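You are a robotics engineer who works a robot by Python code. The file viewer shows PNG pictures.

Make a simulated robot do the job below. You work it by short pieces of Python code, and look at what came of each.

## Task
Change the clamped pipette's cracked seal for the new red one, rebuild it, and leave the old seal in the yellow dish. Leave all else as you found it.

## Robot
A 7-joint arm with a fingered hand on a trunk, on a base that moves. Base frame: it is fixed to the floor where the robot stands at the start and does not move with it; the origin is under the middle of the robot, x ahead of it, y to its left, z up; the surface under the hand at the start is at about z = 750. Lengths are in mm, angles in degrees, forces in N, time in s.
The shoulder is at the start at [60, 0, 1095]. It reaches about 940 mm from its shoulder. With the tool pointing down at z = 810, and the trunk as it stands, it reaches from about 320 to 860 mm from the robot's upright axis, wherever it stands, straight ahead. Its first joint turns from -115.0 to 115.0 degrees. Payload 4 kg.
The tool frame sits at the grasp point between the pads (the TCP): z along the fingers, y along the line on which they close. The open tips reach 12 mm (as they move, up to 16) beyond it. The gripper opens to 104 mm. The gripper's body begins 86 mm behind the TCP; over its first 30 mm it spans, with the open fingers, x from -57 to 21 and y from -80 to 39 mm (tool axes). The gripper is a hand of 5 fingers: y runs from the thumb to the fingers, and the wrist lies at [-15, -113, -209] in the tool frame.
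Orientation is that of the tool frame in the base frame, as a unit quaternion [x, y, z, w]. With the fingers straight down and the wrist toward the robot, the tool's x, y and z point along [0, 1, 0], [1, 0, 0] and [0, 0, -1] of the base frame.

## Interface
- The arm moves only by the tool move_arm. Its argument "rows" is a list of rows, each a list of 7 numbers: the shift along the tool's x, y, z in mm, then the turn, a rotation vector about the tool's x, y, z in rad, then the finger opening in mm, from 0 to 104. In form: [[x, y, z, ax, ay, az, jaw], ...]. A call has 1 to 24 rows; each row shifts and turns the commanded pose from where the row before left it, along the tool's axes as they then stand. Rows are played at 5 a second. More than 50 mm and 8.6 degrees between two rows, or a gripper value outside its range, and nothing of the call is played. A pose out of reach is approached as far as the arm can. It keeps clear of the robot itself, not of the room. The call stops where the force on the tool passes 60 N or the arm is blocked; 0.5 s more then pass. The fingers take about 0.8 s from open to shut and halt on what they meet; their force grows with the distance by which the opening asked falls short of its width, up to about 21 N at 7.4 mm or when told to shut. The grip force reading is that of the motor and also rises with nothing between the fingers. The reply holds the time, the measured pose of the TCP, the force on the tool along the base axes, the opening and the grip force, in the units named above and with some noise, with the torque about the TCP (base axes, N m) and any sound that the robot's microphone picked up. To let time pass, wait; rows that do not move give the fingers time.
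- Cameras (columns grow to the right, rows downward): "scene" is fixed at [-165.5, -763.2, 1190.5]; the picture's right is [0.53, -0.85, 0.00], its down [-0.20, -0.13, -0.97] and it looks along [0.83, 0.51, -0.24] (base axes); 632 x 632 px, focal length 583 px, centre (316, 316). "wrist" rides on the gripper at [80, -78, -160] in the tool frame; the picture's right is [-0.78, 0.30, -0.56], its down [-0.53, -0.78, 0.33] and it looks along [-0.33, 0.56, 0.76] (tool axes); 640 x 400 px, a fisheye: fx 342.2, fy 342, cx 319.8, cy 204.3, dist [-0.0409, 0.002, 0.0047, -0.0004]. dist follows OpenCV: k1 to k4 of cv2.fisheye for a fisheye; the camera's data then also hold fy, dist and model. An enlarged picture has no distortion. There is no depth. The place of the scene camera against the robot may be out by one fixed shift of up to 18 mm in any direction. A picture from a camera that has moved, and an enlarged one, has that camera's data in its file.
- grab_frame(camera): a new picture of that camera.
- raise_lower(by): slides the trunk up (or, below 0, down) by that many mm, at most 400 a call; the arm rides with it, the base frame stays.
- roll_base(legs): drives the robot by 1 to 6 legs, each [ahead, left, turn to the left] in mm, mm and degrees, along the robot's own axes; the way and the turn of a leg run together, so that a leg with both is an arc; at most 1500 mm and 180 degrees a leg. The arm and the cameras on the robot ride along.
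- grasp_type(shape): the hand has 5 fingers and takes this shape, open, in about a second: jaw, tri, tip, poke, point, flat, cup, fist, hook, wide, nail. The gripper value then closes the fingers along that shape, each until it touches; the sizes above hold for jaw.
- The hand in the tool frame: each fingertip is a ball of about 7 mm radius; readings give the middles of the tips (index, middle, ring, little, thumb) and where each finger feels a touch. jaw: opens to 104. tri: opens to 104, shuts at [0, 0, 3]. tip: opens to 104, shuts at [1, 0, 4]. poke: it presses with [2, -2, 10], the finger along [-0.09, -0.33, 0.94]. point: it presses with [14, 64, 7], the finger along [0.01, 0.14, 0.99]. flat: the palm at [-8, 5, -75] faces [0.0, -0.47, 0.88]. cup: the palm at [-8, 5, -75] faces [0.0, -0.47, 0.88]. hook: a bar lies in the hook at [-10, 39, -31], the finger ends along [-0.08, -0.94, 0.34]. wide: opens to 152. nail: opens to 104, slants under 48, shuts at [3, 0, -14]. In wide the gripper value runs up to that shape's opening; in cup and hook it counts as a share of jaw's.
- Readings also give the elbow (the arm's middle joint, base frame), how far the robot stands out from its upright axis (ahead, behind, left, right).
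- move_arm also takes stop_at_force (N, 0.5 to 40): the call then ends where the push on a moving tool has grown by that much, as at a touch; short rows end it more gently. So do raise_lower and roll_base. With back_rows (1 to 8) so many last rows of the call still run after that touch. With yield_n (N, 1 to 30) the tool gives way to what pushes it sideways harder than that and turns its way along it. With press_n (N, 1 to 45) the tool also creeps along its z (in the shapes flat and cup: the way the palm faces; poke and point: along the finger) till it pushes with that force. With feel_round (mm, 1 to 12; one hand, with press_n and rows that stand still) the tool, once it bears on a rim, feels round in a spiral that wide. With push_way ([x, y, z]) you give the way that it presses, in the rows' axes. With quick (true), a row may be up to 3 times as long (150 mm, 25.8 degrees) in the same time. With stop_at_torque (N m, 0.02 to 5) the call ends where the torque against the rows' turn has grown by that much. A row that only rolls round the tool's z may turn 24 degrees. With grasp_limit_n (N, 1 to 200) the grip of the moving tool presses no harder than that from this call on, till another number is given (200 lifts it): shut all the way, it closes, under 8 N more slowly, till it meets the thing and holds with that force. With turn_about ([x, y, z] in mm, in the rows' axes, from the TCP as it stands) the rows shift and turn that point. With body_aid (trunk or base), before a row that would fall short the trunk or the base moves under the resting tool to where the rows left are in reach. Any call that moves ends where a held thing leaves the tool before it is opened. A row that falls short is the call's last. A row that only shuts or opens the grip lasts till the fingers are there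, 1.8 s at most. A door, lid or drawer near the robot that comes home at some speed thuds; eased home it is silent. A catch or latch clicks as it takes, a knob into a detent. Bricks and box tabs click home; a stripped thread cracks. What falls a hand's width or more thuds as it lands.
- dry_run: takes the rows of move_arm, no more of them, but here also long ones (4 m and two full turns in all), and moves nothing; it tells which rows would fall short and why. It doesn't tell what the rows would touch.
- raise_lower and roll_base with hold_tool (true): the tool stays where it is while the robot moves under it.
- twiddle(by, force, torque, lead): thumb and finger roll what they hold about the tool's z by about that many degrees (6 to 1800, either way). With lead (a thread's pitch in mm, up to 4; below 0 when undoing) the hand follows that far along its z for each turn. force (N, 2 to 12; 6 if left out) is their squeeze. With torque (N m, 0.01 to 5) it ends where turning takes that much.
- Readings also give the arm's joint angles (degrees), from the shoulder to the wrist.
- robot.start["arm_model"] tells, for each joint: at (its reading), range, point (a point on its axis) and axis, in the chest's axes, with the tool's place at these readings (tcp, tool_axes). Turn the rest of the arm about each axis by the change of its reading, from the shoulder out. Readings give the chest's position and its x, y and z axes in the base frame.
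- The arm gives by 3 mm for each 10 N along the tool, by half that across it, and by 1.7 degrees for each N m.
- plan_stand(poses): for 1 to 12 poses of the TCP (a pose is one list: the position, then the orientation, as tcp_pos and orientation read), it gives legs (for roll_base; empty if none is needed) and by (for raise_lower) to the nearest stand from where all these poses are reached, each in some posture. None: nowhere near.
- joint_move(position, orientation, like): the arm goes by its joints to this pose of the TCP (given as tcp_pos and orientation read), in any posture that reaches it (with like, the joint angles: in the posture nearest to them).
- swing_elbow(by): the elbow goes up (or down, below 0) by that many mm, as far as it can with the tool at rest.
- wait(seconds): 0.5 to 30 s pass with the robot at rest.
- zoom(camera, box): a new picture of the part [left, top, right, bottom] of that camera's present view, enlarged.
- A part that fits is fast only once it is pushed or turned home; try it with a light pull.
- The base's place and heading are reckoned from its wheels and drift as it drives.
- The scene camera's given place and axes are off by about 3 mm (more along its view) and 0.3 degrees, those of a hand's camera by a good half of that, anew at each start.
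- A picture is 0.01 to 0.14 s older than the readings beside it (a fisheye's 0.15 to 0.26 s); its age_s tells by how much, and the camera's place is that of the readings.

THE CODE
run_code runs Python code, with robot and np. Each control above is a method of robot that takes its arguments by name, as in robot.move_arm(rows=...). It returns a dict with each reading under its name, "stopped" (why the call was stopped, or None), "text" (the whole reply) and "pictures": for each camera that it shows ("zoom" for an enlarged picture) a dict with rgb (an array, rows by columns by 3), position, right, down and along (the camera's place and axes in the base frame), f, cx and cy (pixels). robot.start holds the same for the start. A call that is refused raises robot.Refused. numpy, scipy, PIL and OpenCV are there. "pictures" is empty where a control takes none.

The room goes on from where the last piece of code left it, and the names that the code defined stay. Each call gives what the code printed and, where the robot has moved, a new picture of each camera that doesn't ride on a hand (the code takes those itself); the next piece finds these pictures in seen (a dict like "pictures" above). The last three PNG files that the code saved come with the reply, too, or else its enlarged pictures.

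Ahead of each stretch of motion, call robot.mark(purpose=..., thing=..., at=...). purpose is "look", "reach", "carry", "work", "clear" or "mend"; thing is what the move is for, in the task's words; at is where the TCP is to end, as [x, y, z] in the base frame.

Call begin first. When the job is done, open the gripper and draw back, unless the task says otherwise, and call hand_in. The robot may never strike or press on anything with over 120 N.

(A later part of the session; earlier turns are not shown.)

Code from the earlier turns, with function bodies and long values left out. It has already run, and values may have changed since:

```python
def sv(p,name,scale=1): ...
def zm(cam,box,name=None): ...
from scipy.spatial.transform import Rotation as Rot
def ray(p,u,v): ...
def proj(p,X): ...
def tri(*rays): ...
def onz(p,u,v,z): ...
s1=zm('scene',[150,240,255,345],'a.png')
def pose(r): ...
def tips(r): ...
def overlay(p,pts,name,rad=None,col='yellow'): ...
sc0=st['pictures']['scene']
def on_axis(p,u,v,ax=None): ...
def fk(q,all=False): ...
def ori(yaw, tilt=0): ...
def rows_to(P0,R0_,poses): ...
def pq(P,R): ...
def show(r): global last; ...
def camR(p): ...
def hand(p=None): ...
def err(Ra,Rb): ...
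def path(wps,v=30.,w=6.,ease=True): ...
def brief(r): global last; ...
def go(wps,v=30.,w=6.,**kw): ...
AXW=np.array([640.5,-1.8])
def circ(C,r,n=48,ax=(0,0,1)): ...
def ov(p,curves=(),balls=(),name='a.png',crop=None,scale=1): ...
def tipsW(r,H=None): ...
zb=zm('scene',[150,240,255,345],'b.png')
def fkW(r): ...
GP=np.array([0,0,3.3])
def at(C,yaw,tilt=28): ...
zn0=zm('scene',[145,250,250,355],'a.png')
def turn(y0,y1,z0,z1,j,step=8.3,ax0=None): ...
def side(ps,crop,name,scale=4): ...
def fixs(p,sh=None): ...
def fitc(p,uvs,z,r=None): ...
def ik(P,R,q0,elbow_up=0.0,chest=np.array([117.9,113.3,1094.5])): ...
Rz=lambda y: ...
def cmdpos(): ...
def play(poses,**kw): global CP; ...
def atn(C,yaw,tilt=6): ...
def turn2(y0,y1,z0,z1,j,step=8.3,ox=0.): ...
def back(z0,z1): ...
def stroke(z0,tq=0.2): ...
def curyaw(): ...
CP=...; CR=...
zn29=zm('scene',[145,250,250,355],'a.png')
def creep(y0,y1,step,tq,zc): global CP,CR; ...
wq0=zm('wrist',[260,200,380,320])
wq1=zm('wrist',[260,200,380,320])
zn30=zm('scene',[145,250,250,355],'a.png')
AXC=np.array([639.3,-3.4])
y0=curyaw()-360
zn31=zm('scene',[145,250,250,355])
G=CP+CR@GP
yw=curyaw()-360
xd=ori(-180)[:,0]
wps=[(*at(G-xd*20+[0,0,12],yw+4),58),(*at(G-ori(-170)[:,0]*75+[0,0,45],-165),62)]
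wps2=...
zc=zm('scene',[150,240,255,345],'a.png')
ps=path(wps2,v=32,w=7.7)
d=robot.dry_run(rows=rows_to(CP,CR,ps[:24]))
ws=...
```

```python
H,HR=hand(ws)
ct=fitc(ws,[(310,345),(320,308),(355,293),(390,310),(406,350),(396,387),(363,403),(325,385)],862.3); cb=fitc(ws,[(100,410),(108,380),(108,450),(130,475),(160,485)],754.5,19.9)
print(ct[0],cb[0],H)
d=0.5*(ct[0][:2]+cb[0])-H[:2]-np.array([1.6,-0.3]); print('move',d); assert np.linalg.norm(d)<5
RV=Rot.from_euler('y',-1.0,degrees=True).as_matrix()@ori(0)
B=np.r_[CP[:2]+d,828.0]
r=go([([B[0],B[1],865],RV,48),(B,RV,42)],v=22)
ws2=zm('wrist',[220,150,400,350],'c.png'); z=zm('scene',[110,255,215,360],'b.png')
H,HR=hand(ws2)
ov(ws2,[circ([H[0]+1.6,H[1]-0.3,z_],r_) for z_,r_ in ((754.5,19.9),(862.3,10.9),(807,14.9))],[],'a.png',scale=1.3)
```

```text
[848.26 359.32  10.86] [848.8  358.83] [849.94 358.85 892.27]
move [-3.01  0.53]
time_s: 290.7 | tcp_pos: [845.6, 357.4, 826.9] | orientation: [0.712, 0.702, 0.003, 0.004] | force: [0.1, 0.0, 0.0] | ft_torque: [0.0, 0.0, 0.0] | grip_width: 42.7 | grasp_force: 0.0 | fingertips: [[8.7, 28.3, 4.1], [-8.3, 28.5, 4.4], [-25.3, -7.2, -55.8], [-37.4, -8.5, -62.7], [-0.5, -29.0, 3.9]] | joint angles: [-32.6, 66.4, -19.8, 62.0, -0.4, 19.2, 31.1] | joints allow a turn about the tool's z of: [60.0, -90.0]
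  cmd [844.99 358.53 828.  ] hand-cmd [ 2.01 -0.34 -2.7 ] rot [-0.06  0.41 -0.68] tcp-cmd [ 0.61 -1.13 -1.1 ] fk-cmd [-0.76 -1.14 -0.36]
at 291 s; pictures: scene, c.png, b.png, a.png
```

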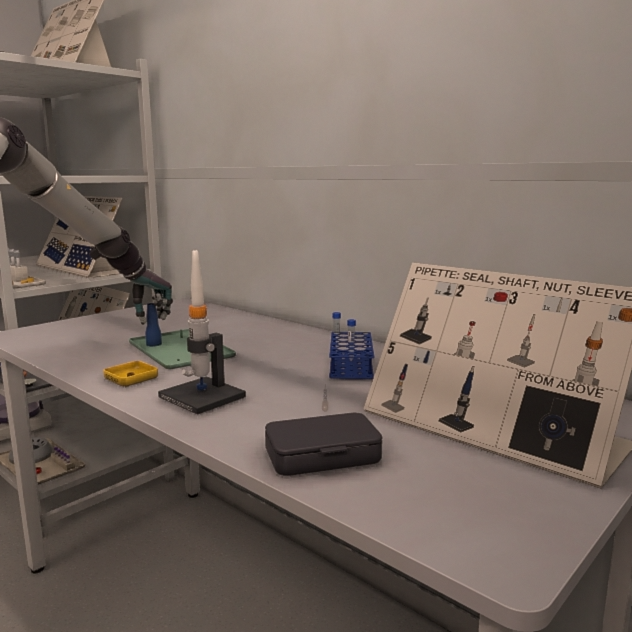

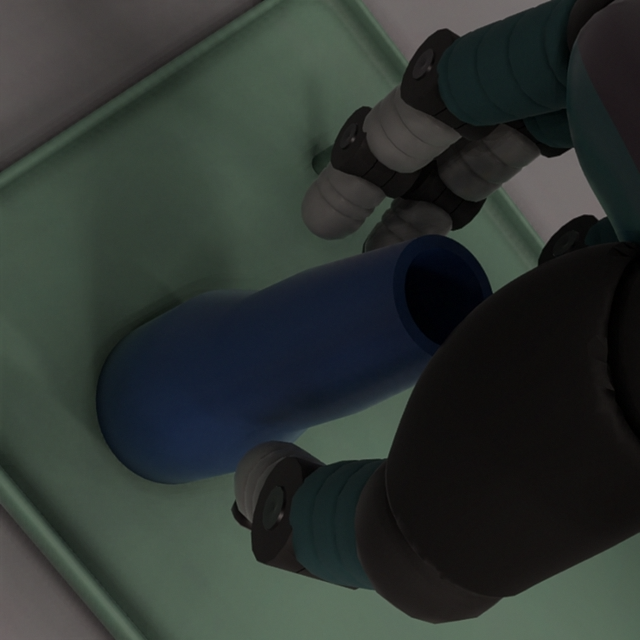

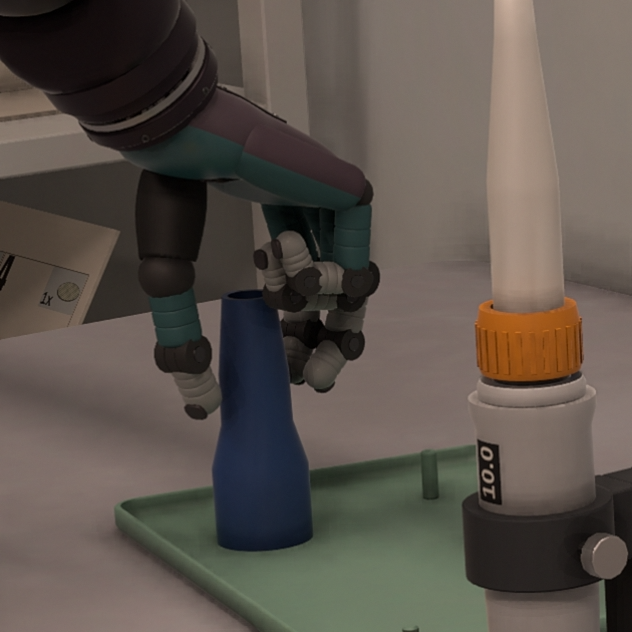

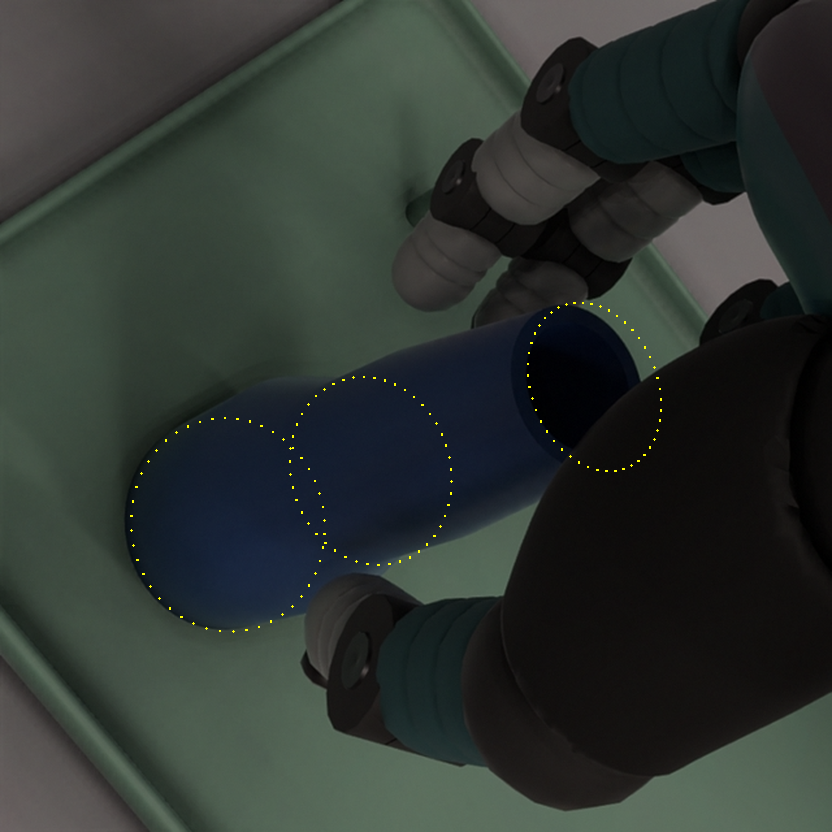

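```python
robot.mark(purpose='carry',thing='sleeve',at=[639,-2,983])
r=play([(CP+[0,0.5,0],CR,16.)],grasp_limit_n=200)
x,y=CP[:2]
wps=[([x,y,860],RV,16),([x-10,y-15,935],RV,16),([760,205,1075],RV,16),([660,36,1145],RV,16),([637.5,-2,1140],RV,16),([637.5,-2,1127],RV,16)]
ps=path(wps,v=32); print(len(ps)); d=robot.dry_run(rows=rows_to(CP,CR,ps)); print(d['text'].split('\n')[0])
if 'every row' in d['text'] and last['grasp_force']>8:
    r=play(ps)
    zz=zm('scene',[145,165,250,270],'a.png'); ww=zm('wrist',[200,170,400,350],'c.png')
```

```text
time_s: 291.9 | tcp_pos: [845.8, 357.7, 827.0] | orientation: [0.712, 0.702, 0.003, 0.005] | force: [0.1, -0.3, 0.0] | ft_torque: [-0.01, -0.02, 0.02] | grip_width: 19.7 | grasp_force: 15.5 | fingertips: [[9.1, 18.1, 4.8], [-10.1, 17.4, 3.8], [-24.5, -7.4, -61.1], [-37.4, -7.7, -66.2], [0.4, -18.7, 3.8]] | touch: [[7.2, 13.7, 3.7], [-6.5, 13.3, 4.4], -, -, [-0.3, -13.1, 2.7]] | joint angles: [-32.6, 66.4, -19.8, 62.0, -0.4, 19.3, 31.1] | joints allow a turn about the tool's z of: [60.0, -90.0]
  cmd [844.99 359.03 828.  ] hand-cmd [ 2.15 -0.55 -2.67] rot [-0.06  0.39 -0.69] tcp-cmd [ 0.81 -1.33 -1.  ] fk-cmd [-1.06 -1.85 -0.64]
21
every row is in reach
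time_s: 296.7 | tcp_pos: [636.7, -0.7, 1128.7] | orientation: [0.712, 0.702, 0.004, 0.004] | force: [-0.2, -0.4, 0.3] | ft_torque: [0.01, 0.01, -0.03] | grip_width: 21.2 | grasp_force: 14.1 | fingertips: [[9.0, 16.7, 4.7], [-9.1, 16.9, 4.2], [-25.4, -4.0, -65.7], [-37.9, -6.0, -70.4], [-0.5, -19.5, 3.3]] | touch: [[5.9, 12.2, 3.6], [-7.5, 12.9, 4.8], -, -, [-0.4, -13.8, 2.8]] | joint angles: [7.2, 5.4, -14.3, 102.8, 22.3, 38.0, -33.7] | joints allow a turn about the tool's z of: [160.0, -130.0]
  cmd [ 637.5   -2.  1127. ] hand-cmd [-0.33  1.72  1.37] rot [-0.02  0.31 -0.67] tcp-cmd [-0.8  1.3  1.7] fk-cmd [-2.5   1.58  2.45]
at 297 s; pictures: scene, a.png, c.png
```

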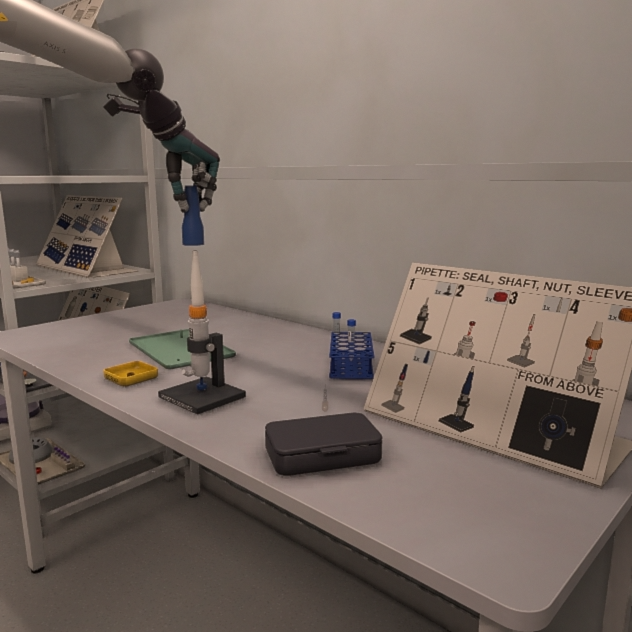

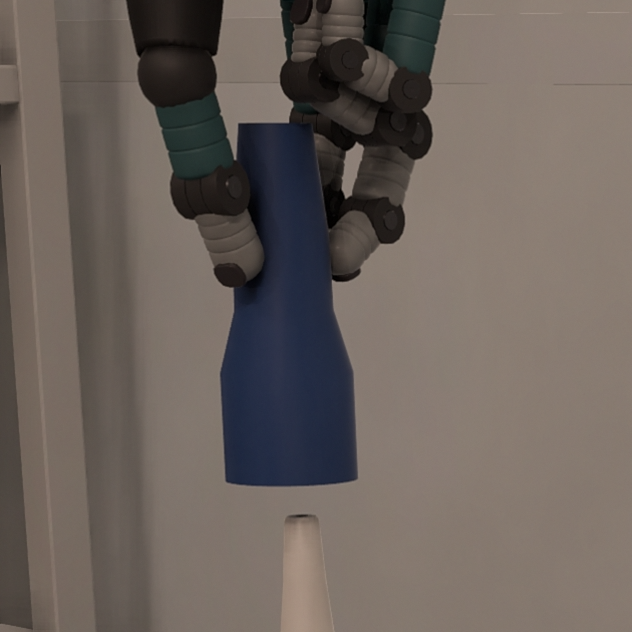

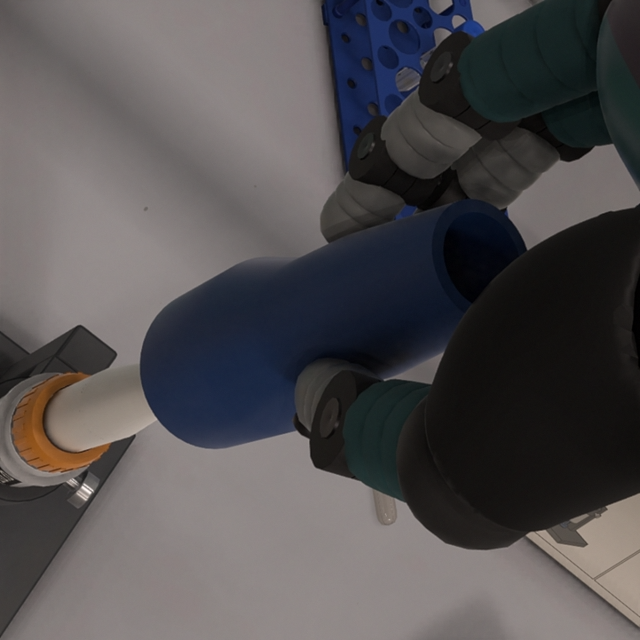

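```python
zf=fixs(zz)
bl,br=on_axis(zf,225.5,482,AXW),on_axis(zf,358,478,AXW); tl,tr=on_axis(zf,238.5,125,AXW),on_axis(zf,311.5,125,AXW); tp=on_axis(zf,301.5,517,AXW)
print('bottom',(bl+br)/2,'top',(tl+tr)/2,'tip',tp)
zb_=(bl[1]+br[1])/2; zt_=(tl[1]+tr[1])/2
cb=fitc(ww,[(139.5,368),(145,335),(146,398),(162,425),(185,443),(210,448),(160,311)],zb_,19.9); print('bottom',cb)
ct=fitc(ww,[(432,245),(439,216),(465,199),(495,206),(520,233),(440,280),(458,305)],zt_,10.9); print('top',ct)
cn=fitc(ww,[(43,418),(49,399),(47,437),(60,450)],940.8,11.2); print('shaft at nut top',cn, hand(ww)[0])
```

```text
bottom [  -1.91 1055.9 ] top [  -1.63 1163.09] tip [   0.41 1044.32]
bottom (array([639.21,  -0.66]), array([-0.03,  0.07, -0.18, -0.  ,  0.23, -0.08,  0.05]))
top (array([640.15,  -0.35]), array([ 0.03,  0.13, -0.13, -0.16, -0.14, -0.12, -0.27]))
shaft at nut top (array([640.64,  -1.64]), array([-0.16,  0.18, -0.07,  0.15])) [ 637.17   -0.28 1128.37]
at 297 s; pictures: none, as the robot has not moved
```

```python
R3=Rot.from_rotvec(np.radians([0.15,-0.45,0])).as_matrix()@CR
B=CP+[0.95,-1.35,0]
robot.mark(purpose='carry',thing='sleeve',at=[float(B[0]),float(B[1]),982])
r=go([(B-[0,0,10],R3,16),(B-[0,0,100],R3,16)],v=20)
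r=play([(B-[0,0,k],R3,16.) for k in (105,110,115,120,125,130,134)],stop_at_force=4)
zz=zm('scene',[145,232,250,337],'a.png'); ww=zm('wrist',[200,170,400,350],'c.png')
```

```text
time_s: 298.8 | tcp_pos: [636.5, -3.3, 1028.2] | orientation: [0.711, 0.703, 0.006, 0.009] | force: [-0.5, 1.0, -0.2] | ft_torque: [0.01, 0.0, -0.01] | grip_width: 20.7 | grasp_force: 13.0 | fingertips: [[7.7, 16.6, 4.3], [-9.1, 16.9, 4.2], [-25.4, -4.0, -65.7], [-37.9, -6.0, -70.4], [0.3, -19.0, 2.9]] | touch: [[6.2, 14.0, 4.4], [-6.7, 13.4, 3.9], -, -, [0.0, -14.7, 2.7]] | joint angles: [13.0, 13.1, -8.9, 112.5, 39.7, 22.6, -53.0] | joints allow a turn about the tool's z of: [10.0, -180.0]
  cmd [ 638.45   -3.35 1027.  ] hand-cmd [-1.87 -0.19 -0.29] rot [-0.32  0.18 -0.75] tcp-cmd [-1.95  0.05  1.2 ] fk-cmd [-3.05  0.5   1.33]
time_s: 300.8 | tcp_pos: [637.0, -2.7, 992.4] | orientation: [0.711, 0.703, 0.007, 0.008] | force: [0.5, -0.2, -1.2] | ft_torque: [0.0, 0.0, -0.01] | grip_width: 20.5 | grasp_force: 12.4 | fingertips: [[9.1, 16.2, 3.7], [-7.4, 16.5, 3.8], [-25.4, -4.0, -65.7], [-37.9, -6.0, -70.4], [0.3, -19.0, 2.9]] | touch: [[7.1, 13.6, 3.8], [-5.7, 13.1, 3.4], -, -, [-0.1, -13.7, 2.7]] | joint angles: [15.1, 17.0, -6.5, 114.6, 50.7, 18.1, -64.6] | joints allow a turn about the tool's z of: [10.0, -190.0]
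  cmd [638.45  -3.35 993.  ] hand-cmd [-0.21  2.08  1.07] rot [-0.33  0.16 -0.68] tcp-cmd [-1.45  0.65 -0.6 ] fk-cmd [-2.58  1.38  0.78]
at 301 s; pictures: scene, a.png, c.png
```

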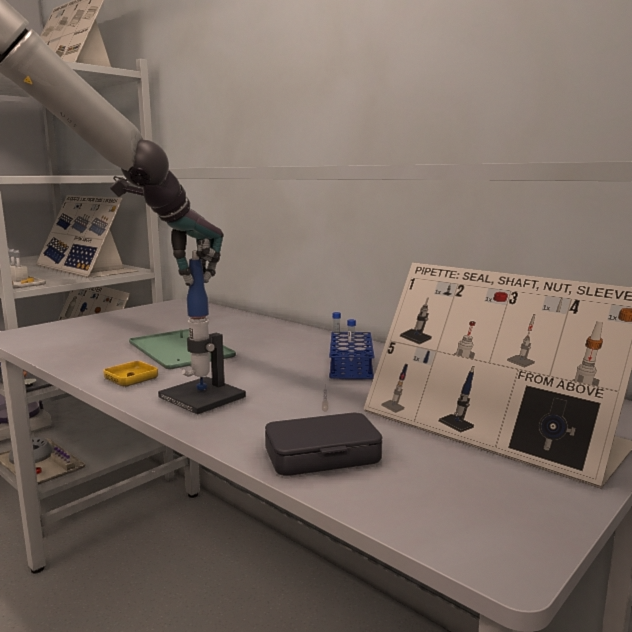

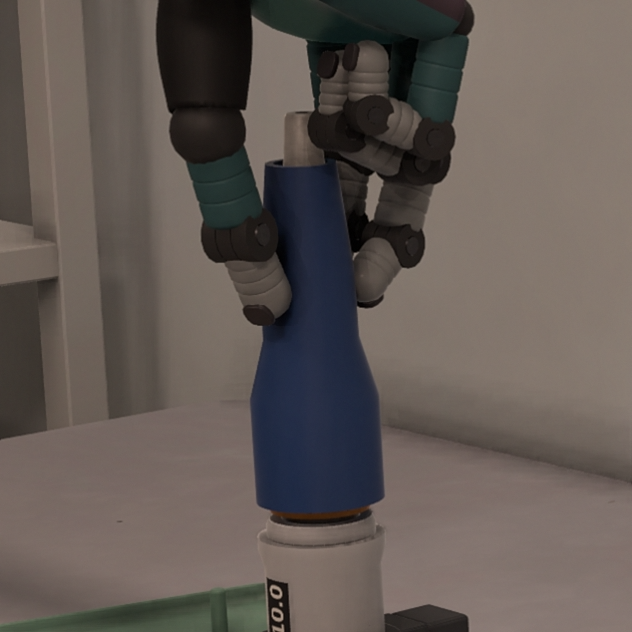

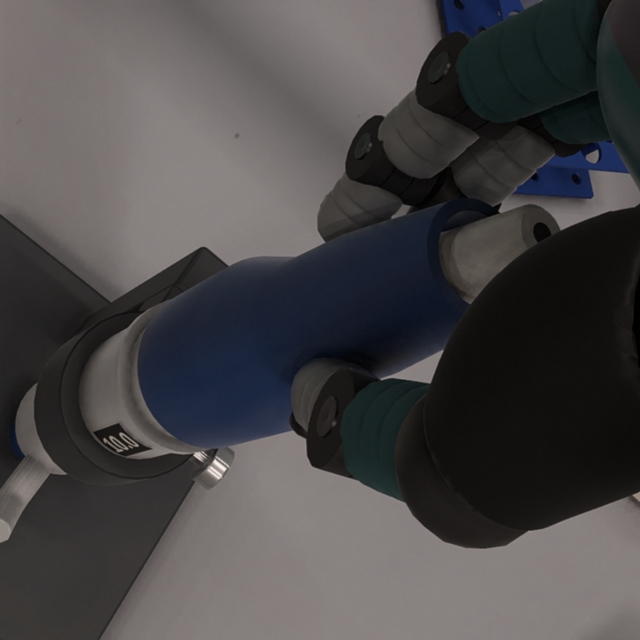

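```python
robot.mark(purpose='work',thing='sleeve',at=[638,-3,981])
B=CP.copy()
r=play([(B-[0,0,k],CR,12.) for k in (2,4,6,7.5,9,10.5,12,13.5,15,16.5,18)],stop_at_force=14)
zz=zm('scene',[150,240,255,345],'a.png'); ww=zm('wrist',[200,170,400,350],'c.png')
side([zz,s1],(215,430,365,560),'b.png',4)
```

```text
time_s: 303.3 | tcp_pos: [637.3, -2.4, 981.0] | orientation: [0.711, 0.703, 0.008, 0.012] | force: [-0.9, 2.1, 11.8] | ft_torque: [0.05, 0.02, -0.02] | grip_width: 18.3 | grasp_force: 18.2 | fingertips: [[9.6, 17.9, 3.2], [-8.7, 15.7, 3.4], [-25.4, -4.0, -65.7], [-37.9, -6.0, -70.4], [-0.6, -18.7, 3.1]] | touch: [[8.7, 13.2, 3.9], [-5.9, 13.5, 4.0], -, -, [0.3, -13.4, 3.0]] | joint angles: [18.3, 18.6, -3.0, 115.2, 55.5, 15.9, -70.0] | joints allow a turn about the tool's z of: [210.0, -190.0] | heard: snap
  cmd [638.45  -3.35 975.  ] hand-cmd [0.55 0.62 6.75] rot [-0.44 -0.29 -0.66] tcp-cmd [-1.15  0.95  6.  ] fk-cmd [-1.99  1.05  7.55]
at 303 s; pictures: scene, a.png, c.png, b.png
```

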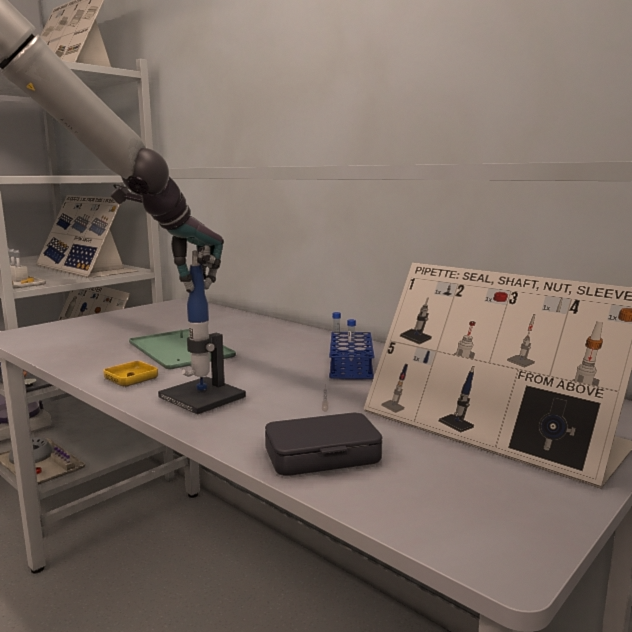

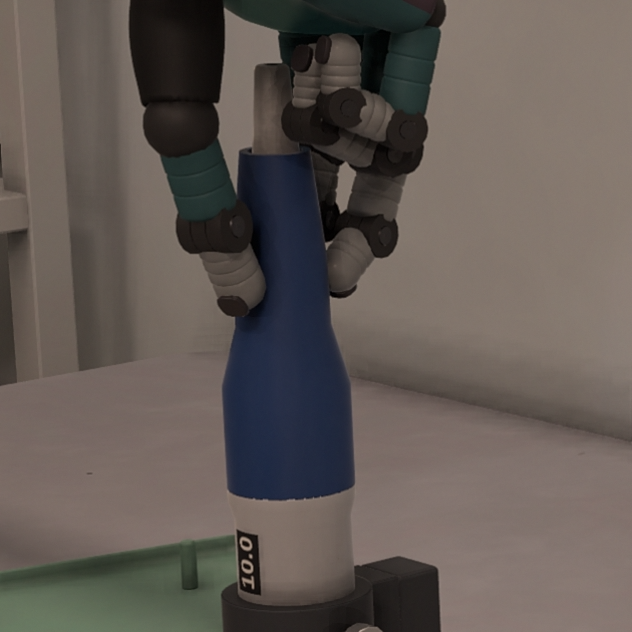

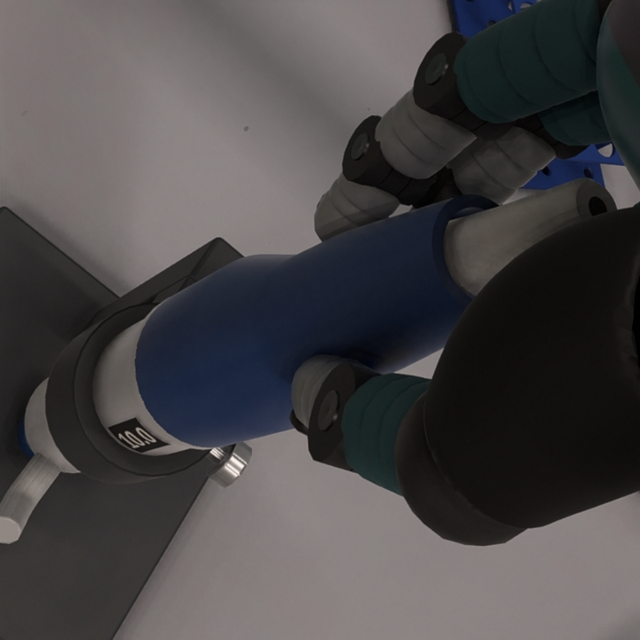

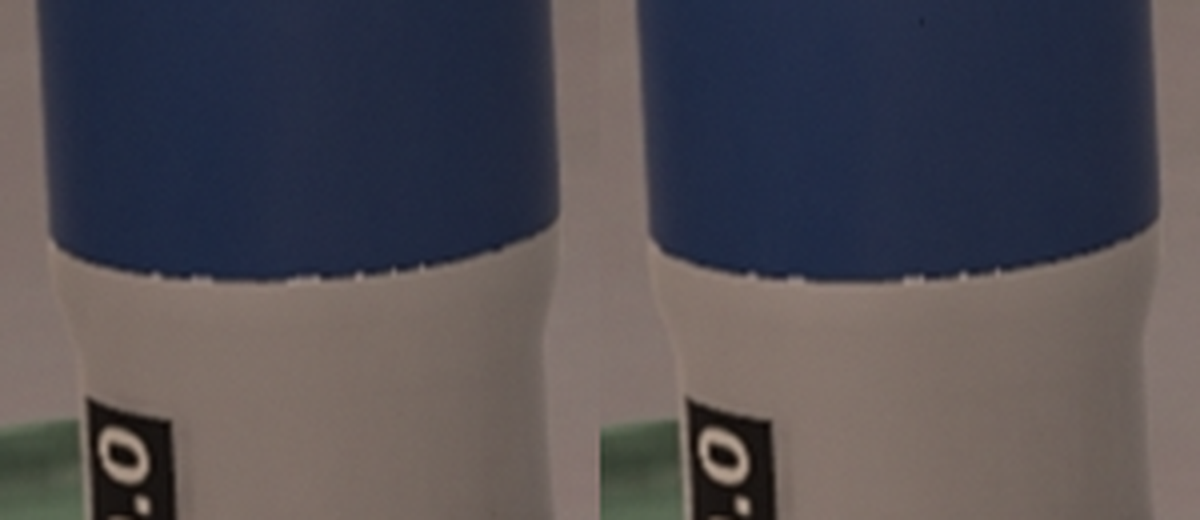

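```python
B=CP.copy()
r=play([(np.r_[B[:2],z_],CR,12.) for z_ in (978,980.5,982,982.4,982.4,982.4)])
zz=zm('scene',[150,240,255,345],'a.png')
side([zz,s1],(215,430,365,560),'b.png',4)
```

```text
time_s: 304.7 | tcp_pos: [636.8, -2.7, 982.4] | orientation: [0.711, 0.703, 0.007, 0.01] | force: [0.0, 1.0, -0.7] | mean force: [-0.69, 0.71, -0.03] | ft_torque: [0.01, 0.0, 0.03] | grip_width: 18.2 | grasp_force: 17.5 | fingertips: [[9.6, 17.9, 3.2], [-8.9, 16.4, 3.7], [-25.4, -4.0, -65.7], [-37.9, -6.0, -70.4], [-0.6, -18.7, 3.1]] | touch: [[6.7, 13.9, 4.5], [-7.4, 13.0, 4.2], -, -, [0.6, -13.8, 3.2]] | joint angles: [17.4, 18.3, -4.0, 115.1, 54.0, 16.5, -68.5] | joints allow a turn about the tool's z of: [210.0, -190.0]
  cmd [638.45  -3.35 982.4 ] hand-cmd [-1.08  1.38  0.72] rot [-0.28  0.21 -0.63] tcp-cmd [-1.65  0.65  0.  ] fk-cmd [-1.91  0.18 -0.56]
at 305 s; pictures: scene, a.png, b.png
```

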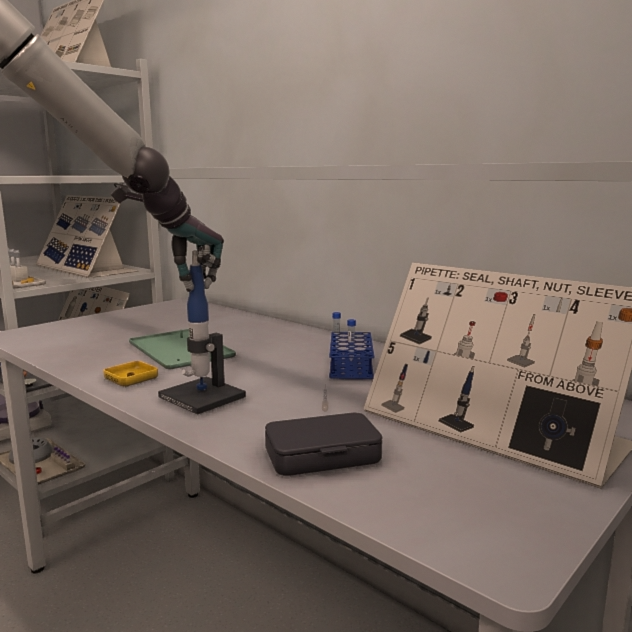

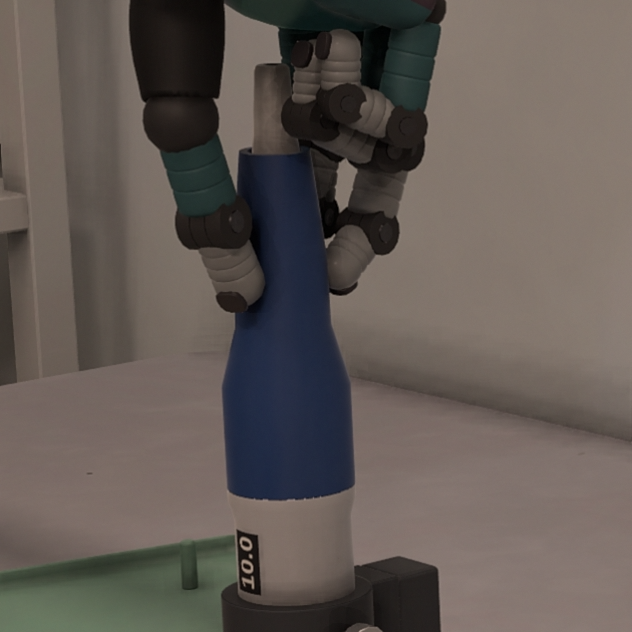

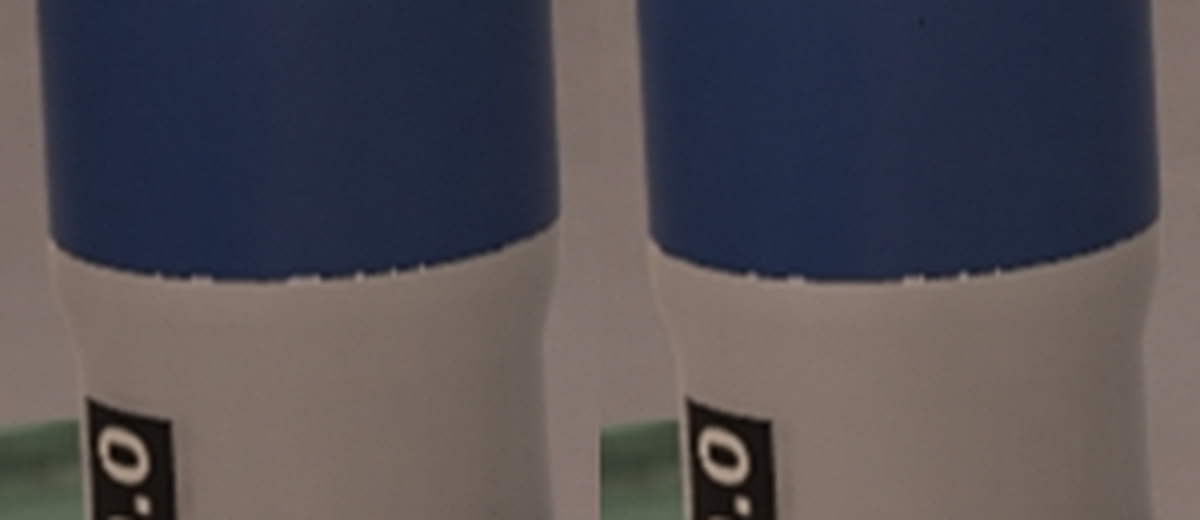

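```python
r=play([(np.r_[B[:2],z_],CR,12.) for z_ in (983.1,983.7,983.7,983.7,983.7)])
zz=zm('scene',[150,240,255,345])
side([zz,s1],(215,430,365,560),'b.png',4)
```

```text
time_s: 305.8 | tcp_pos: [636.1, -0.9, 982.9] | orientation: [0.711, 0.703, 0.007, 0.009] | force: [0.1, 0.0, -6.4] | mean force: [-0.33, 0.6, -6.38] | ft_torque: [0.02, 0.0, 0.06] | grip_width: 18.1 | grasp_force: 17.3 | fingertips: [[9.6, 17.9, 3.2], [-8.9, 16.4, 3.7], [-25.4, -4.0, -65.7], [-37.9, -6.0, -70.4], [-0.3, -18.5, 3.1]] | touch: [[7.7, 13.0, 4.0], [-6.9, 11.8, 4.4], -, -, [0.1, -13.9, 2.8]] | joint angles: [17.2, 18.1, -4.2, 115.1, 53.7, 16.7, -68.1] | joints allow a turn about the tool's z of: [210.0, -190.0]
  cmd [638.45  -3.35 983.7 ] hand-cmd [-0.3   1.63 -0.56] rot [-0.32  0.15 -0.68] tcp-cmd [-2.35  2.45 -0.8 ] fk-cmd [-1.74  0.55 -0.73]
at 306 s; pictures: scene, b.png
```

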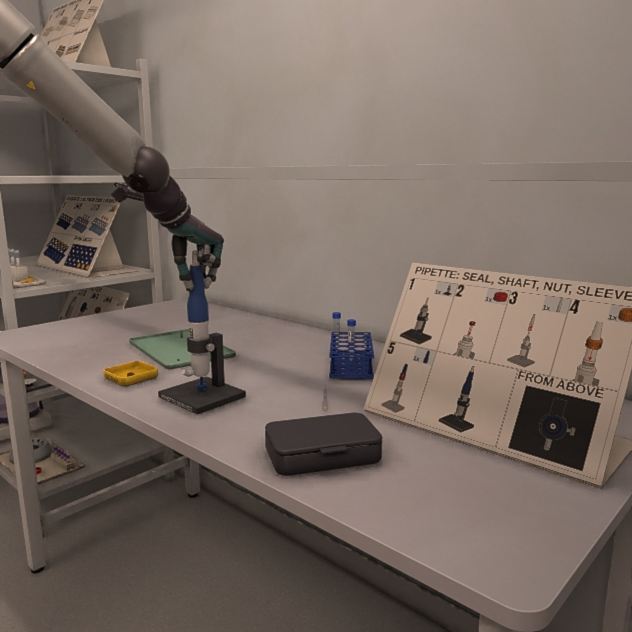

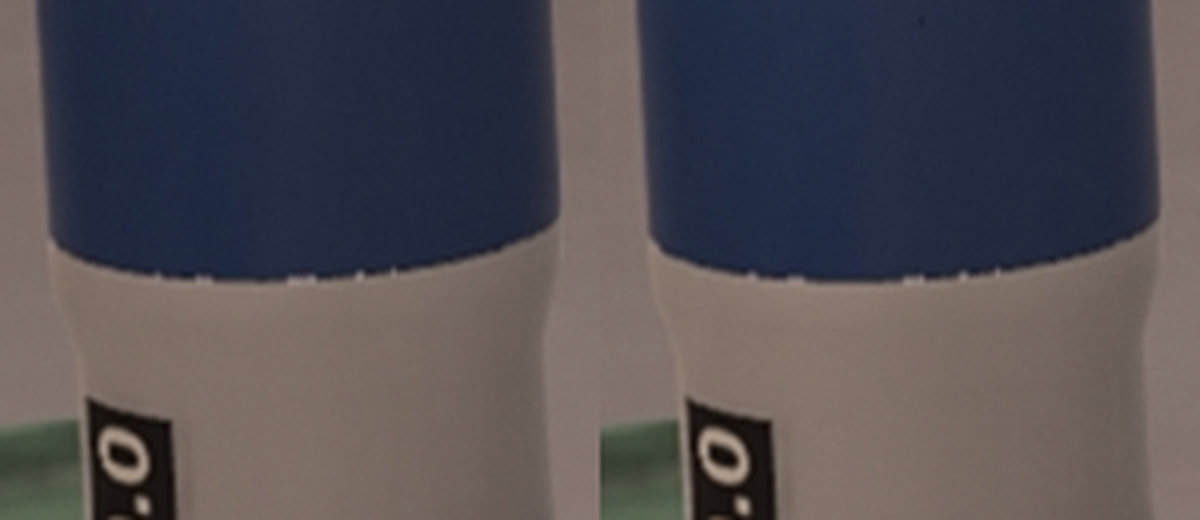

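```python
robot.mark(purpose='clear',thing='pipette',at=[590,0,1130])
r=play([(np.r_[B[:2],982.0],CR,30.),(np.r_[B[:2],982.0],CR,52.)])
r=go([([638.5,-2.5,1030],ori(0),62),([637,-2,1080],ori(0),80),([590,0,1130],ori(0),104)],v=30)
zz=zm('scene',[90,240,270,420],'a.png')
wf=robot.grab_frame(camera='wrist')['pictures']['wrist']; sv(wf,'b.png',1.5)
sf=robot.grab_frame(camera='scene')['pictures']['scene']
side([sc0,sf],(80,230,632,500),'c.png',1)
```

```text
time_s: 307.4 | tcp_pos: [637.8, -3.3, 983.0] | orientation: [0.711, 0.703, 0.007, 0.01] | force: [0.4, 0.0, -0.2] | ft_torque: [-0.02, 0.0, -0.03] | grip_width: 52.1 | grasp_force: 0.1 | fingertips: [[9.0, 33.0, 3.9], [-9.5, 33.0, 3.6], [-24.5, -6.3, -56.2], [-36.8, -6.2, -63.1], [0.4, -34.1, 2.5]] | joint angles: [17.4, 18.3, -4.0, 115.0, 54.0, 16.5, -68.4] | joints allow a turn about the tool's z of: [210.0, -190.0]
  cmd [638.45  -3.35 982.  ] hand-cmd [-0.24  0.06  1.26] rot [-0.41  0.09 -0.62] tcp-cmd [-0.65  0.05  1.  ] fk-cmd [-1.06 -0.12  0.57]
time_s: 309.5 | tcp_pos: [589.2, 1.5, 1131.0] | orientation: [0.711, 0.703, -0.002, -0.001] | force: [0.4, -0.1, -0.6] | ft_torque: [0.0, 0.0, 0.03] | grip_width: 100.9 | grasp_force: 0.0 | fingertips: [[8.5, 56.7, 2.4], [-9.3, 58.0, 4.4], [-24.5, -6.3, -56.2], [-35.4, -8.1, -61.7], [-0.5, -58.6, 2.1]] | joint angles: [4.1, -1.8, -18.3, 109.4, 19.6, 39.1, -33.4] | joints allow a turn about the tool's z of: [170.0, -130.0]
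  cmd [ 590.   -0. 1130.] hand-cmd [-0.97  1.    1.05] rot [-0.02  0.21 -0.69] tcp-cmd [-0.8  1.5  1. ] fk-cmd [-2.9   2.09  0.74]
at 309 s; pictures: scene, a.png, b.png, c.png
```

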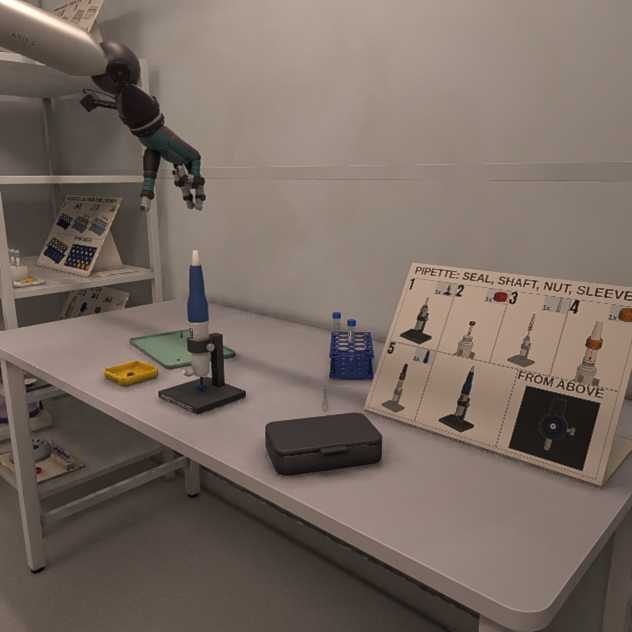

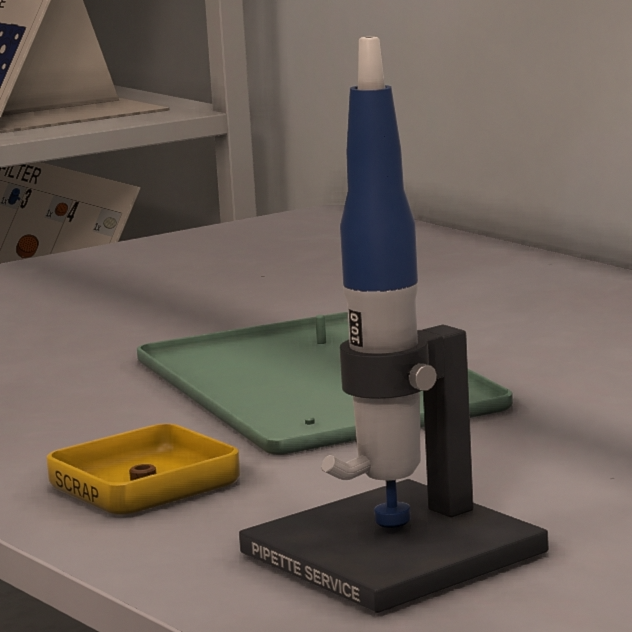

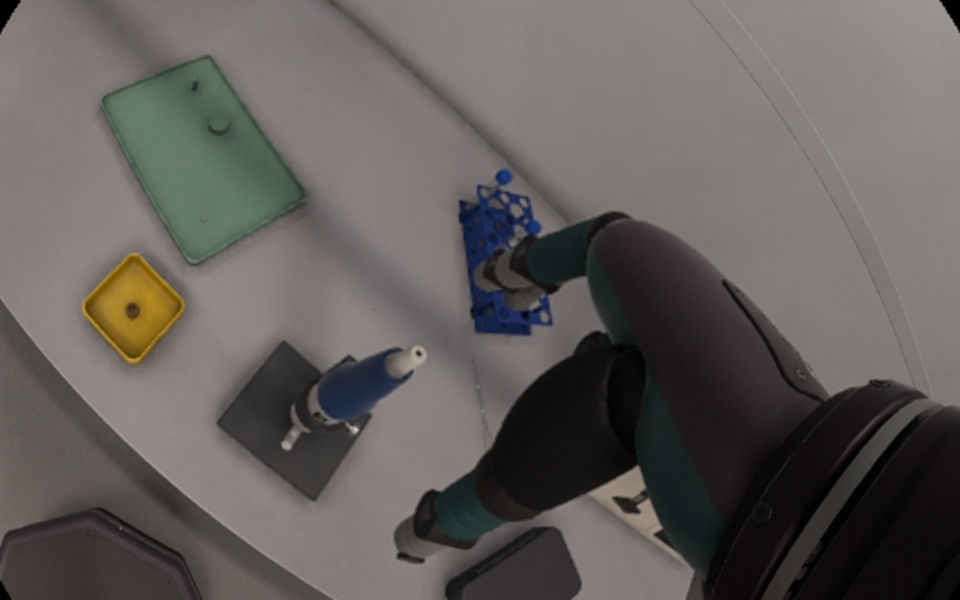

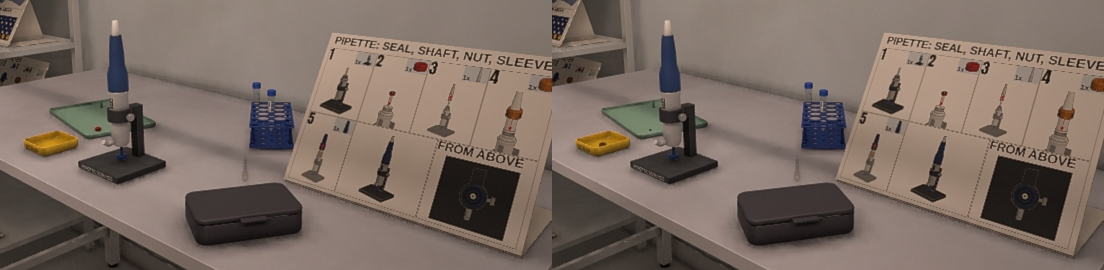

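Request:
hand_in()

```text
Handed in.
```

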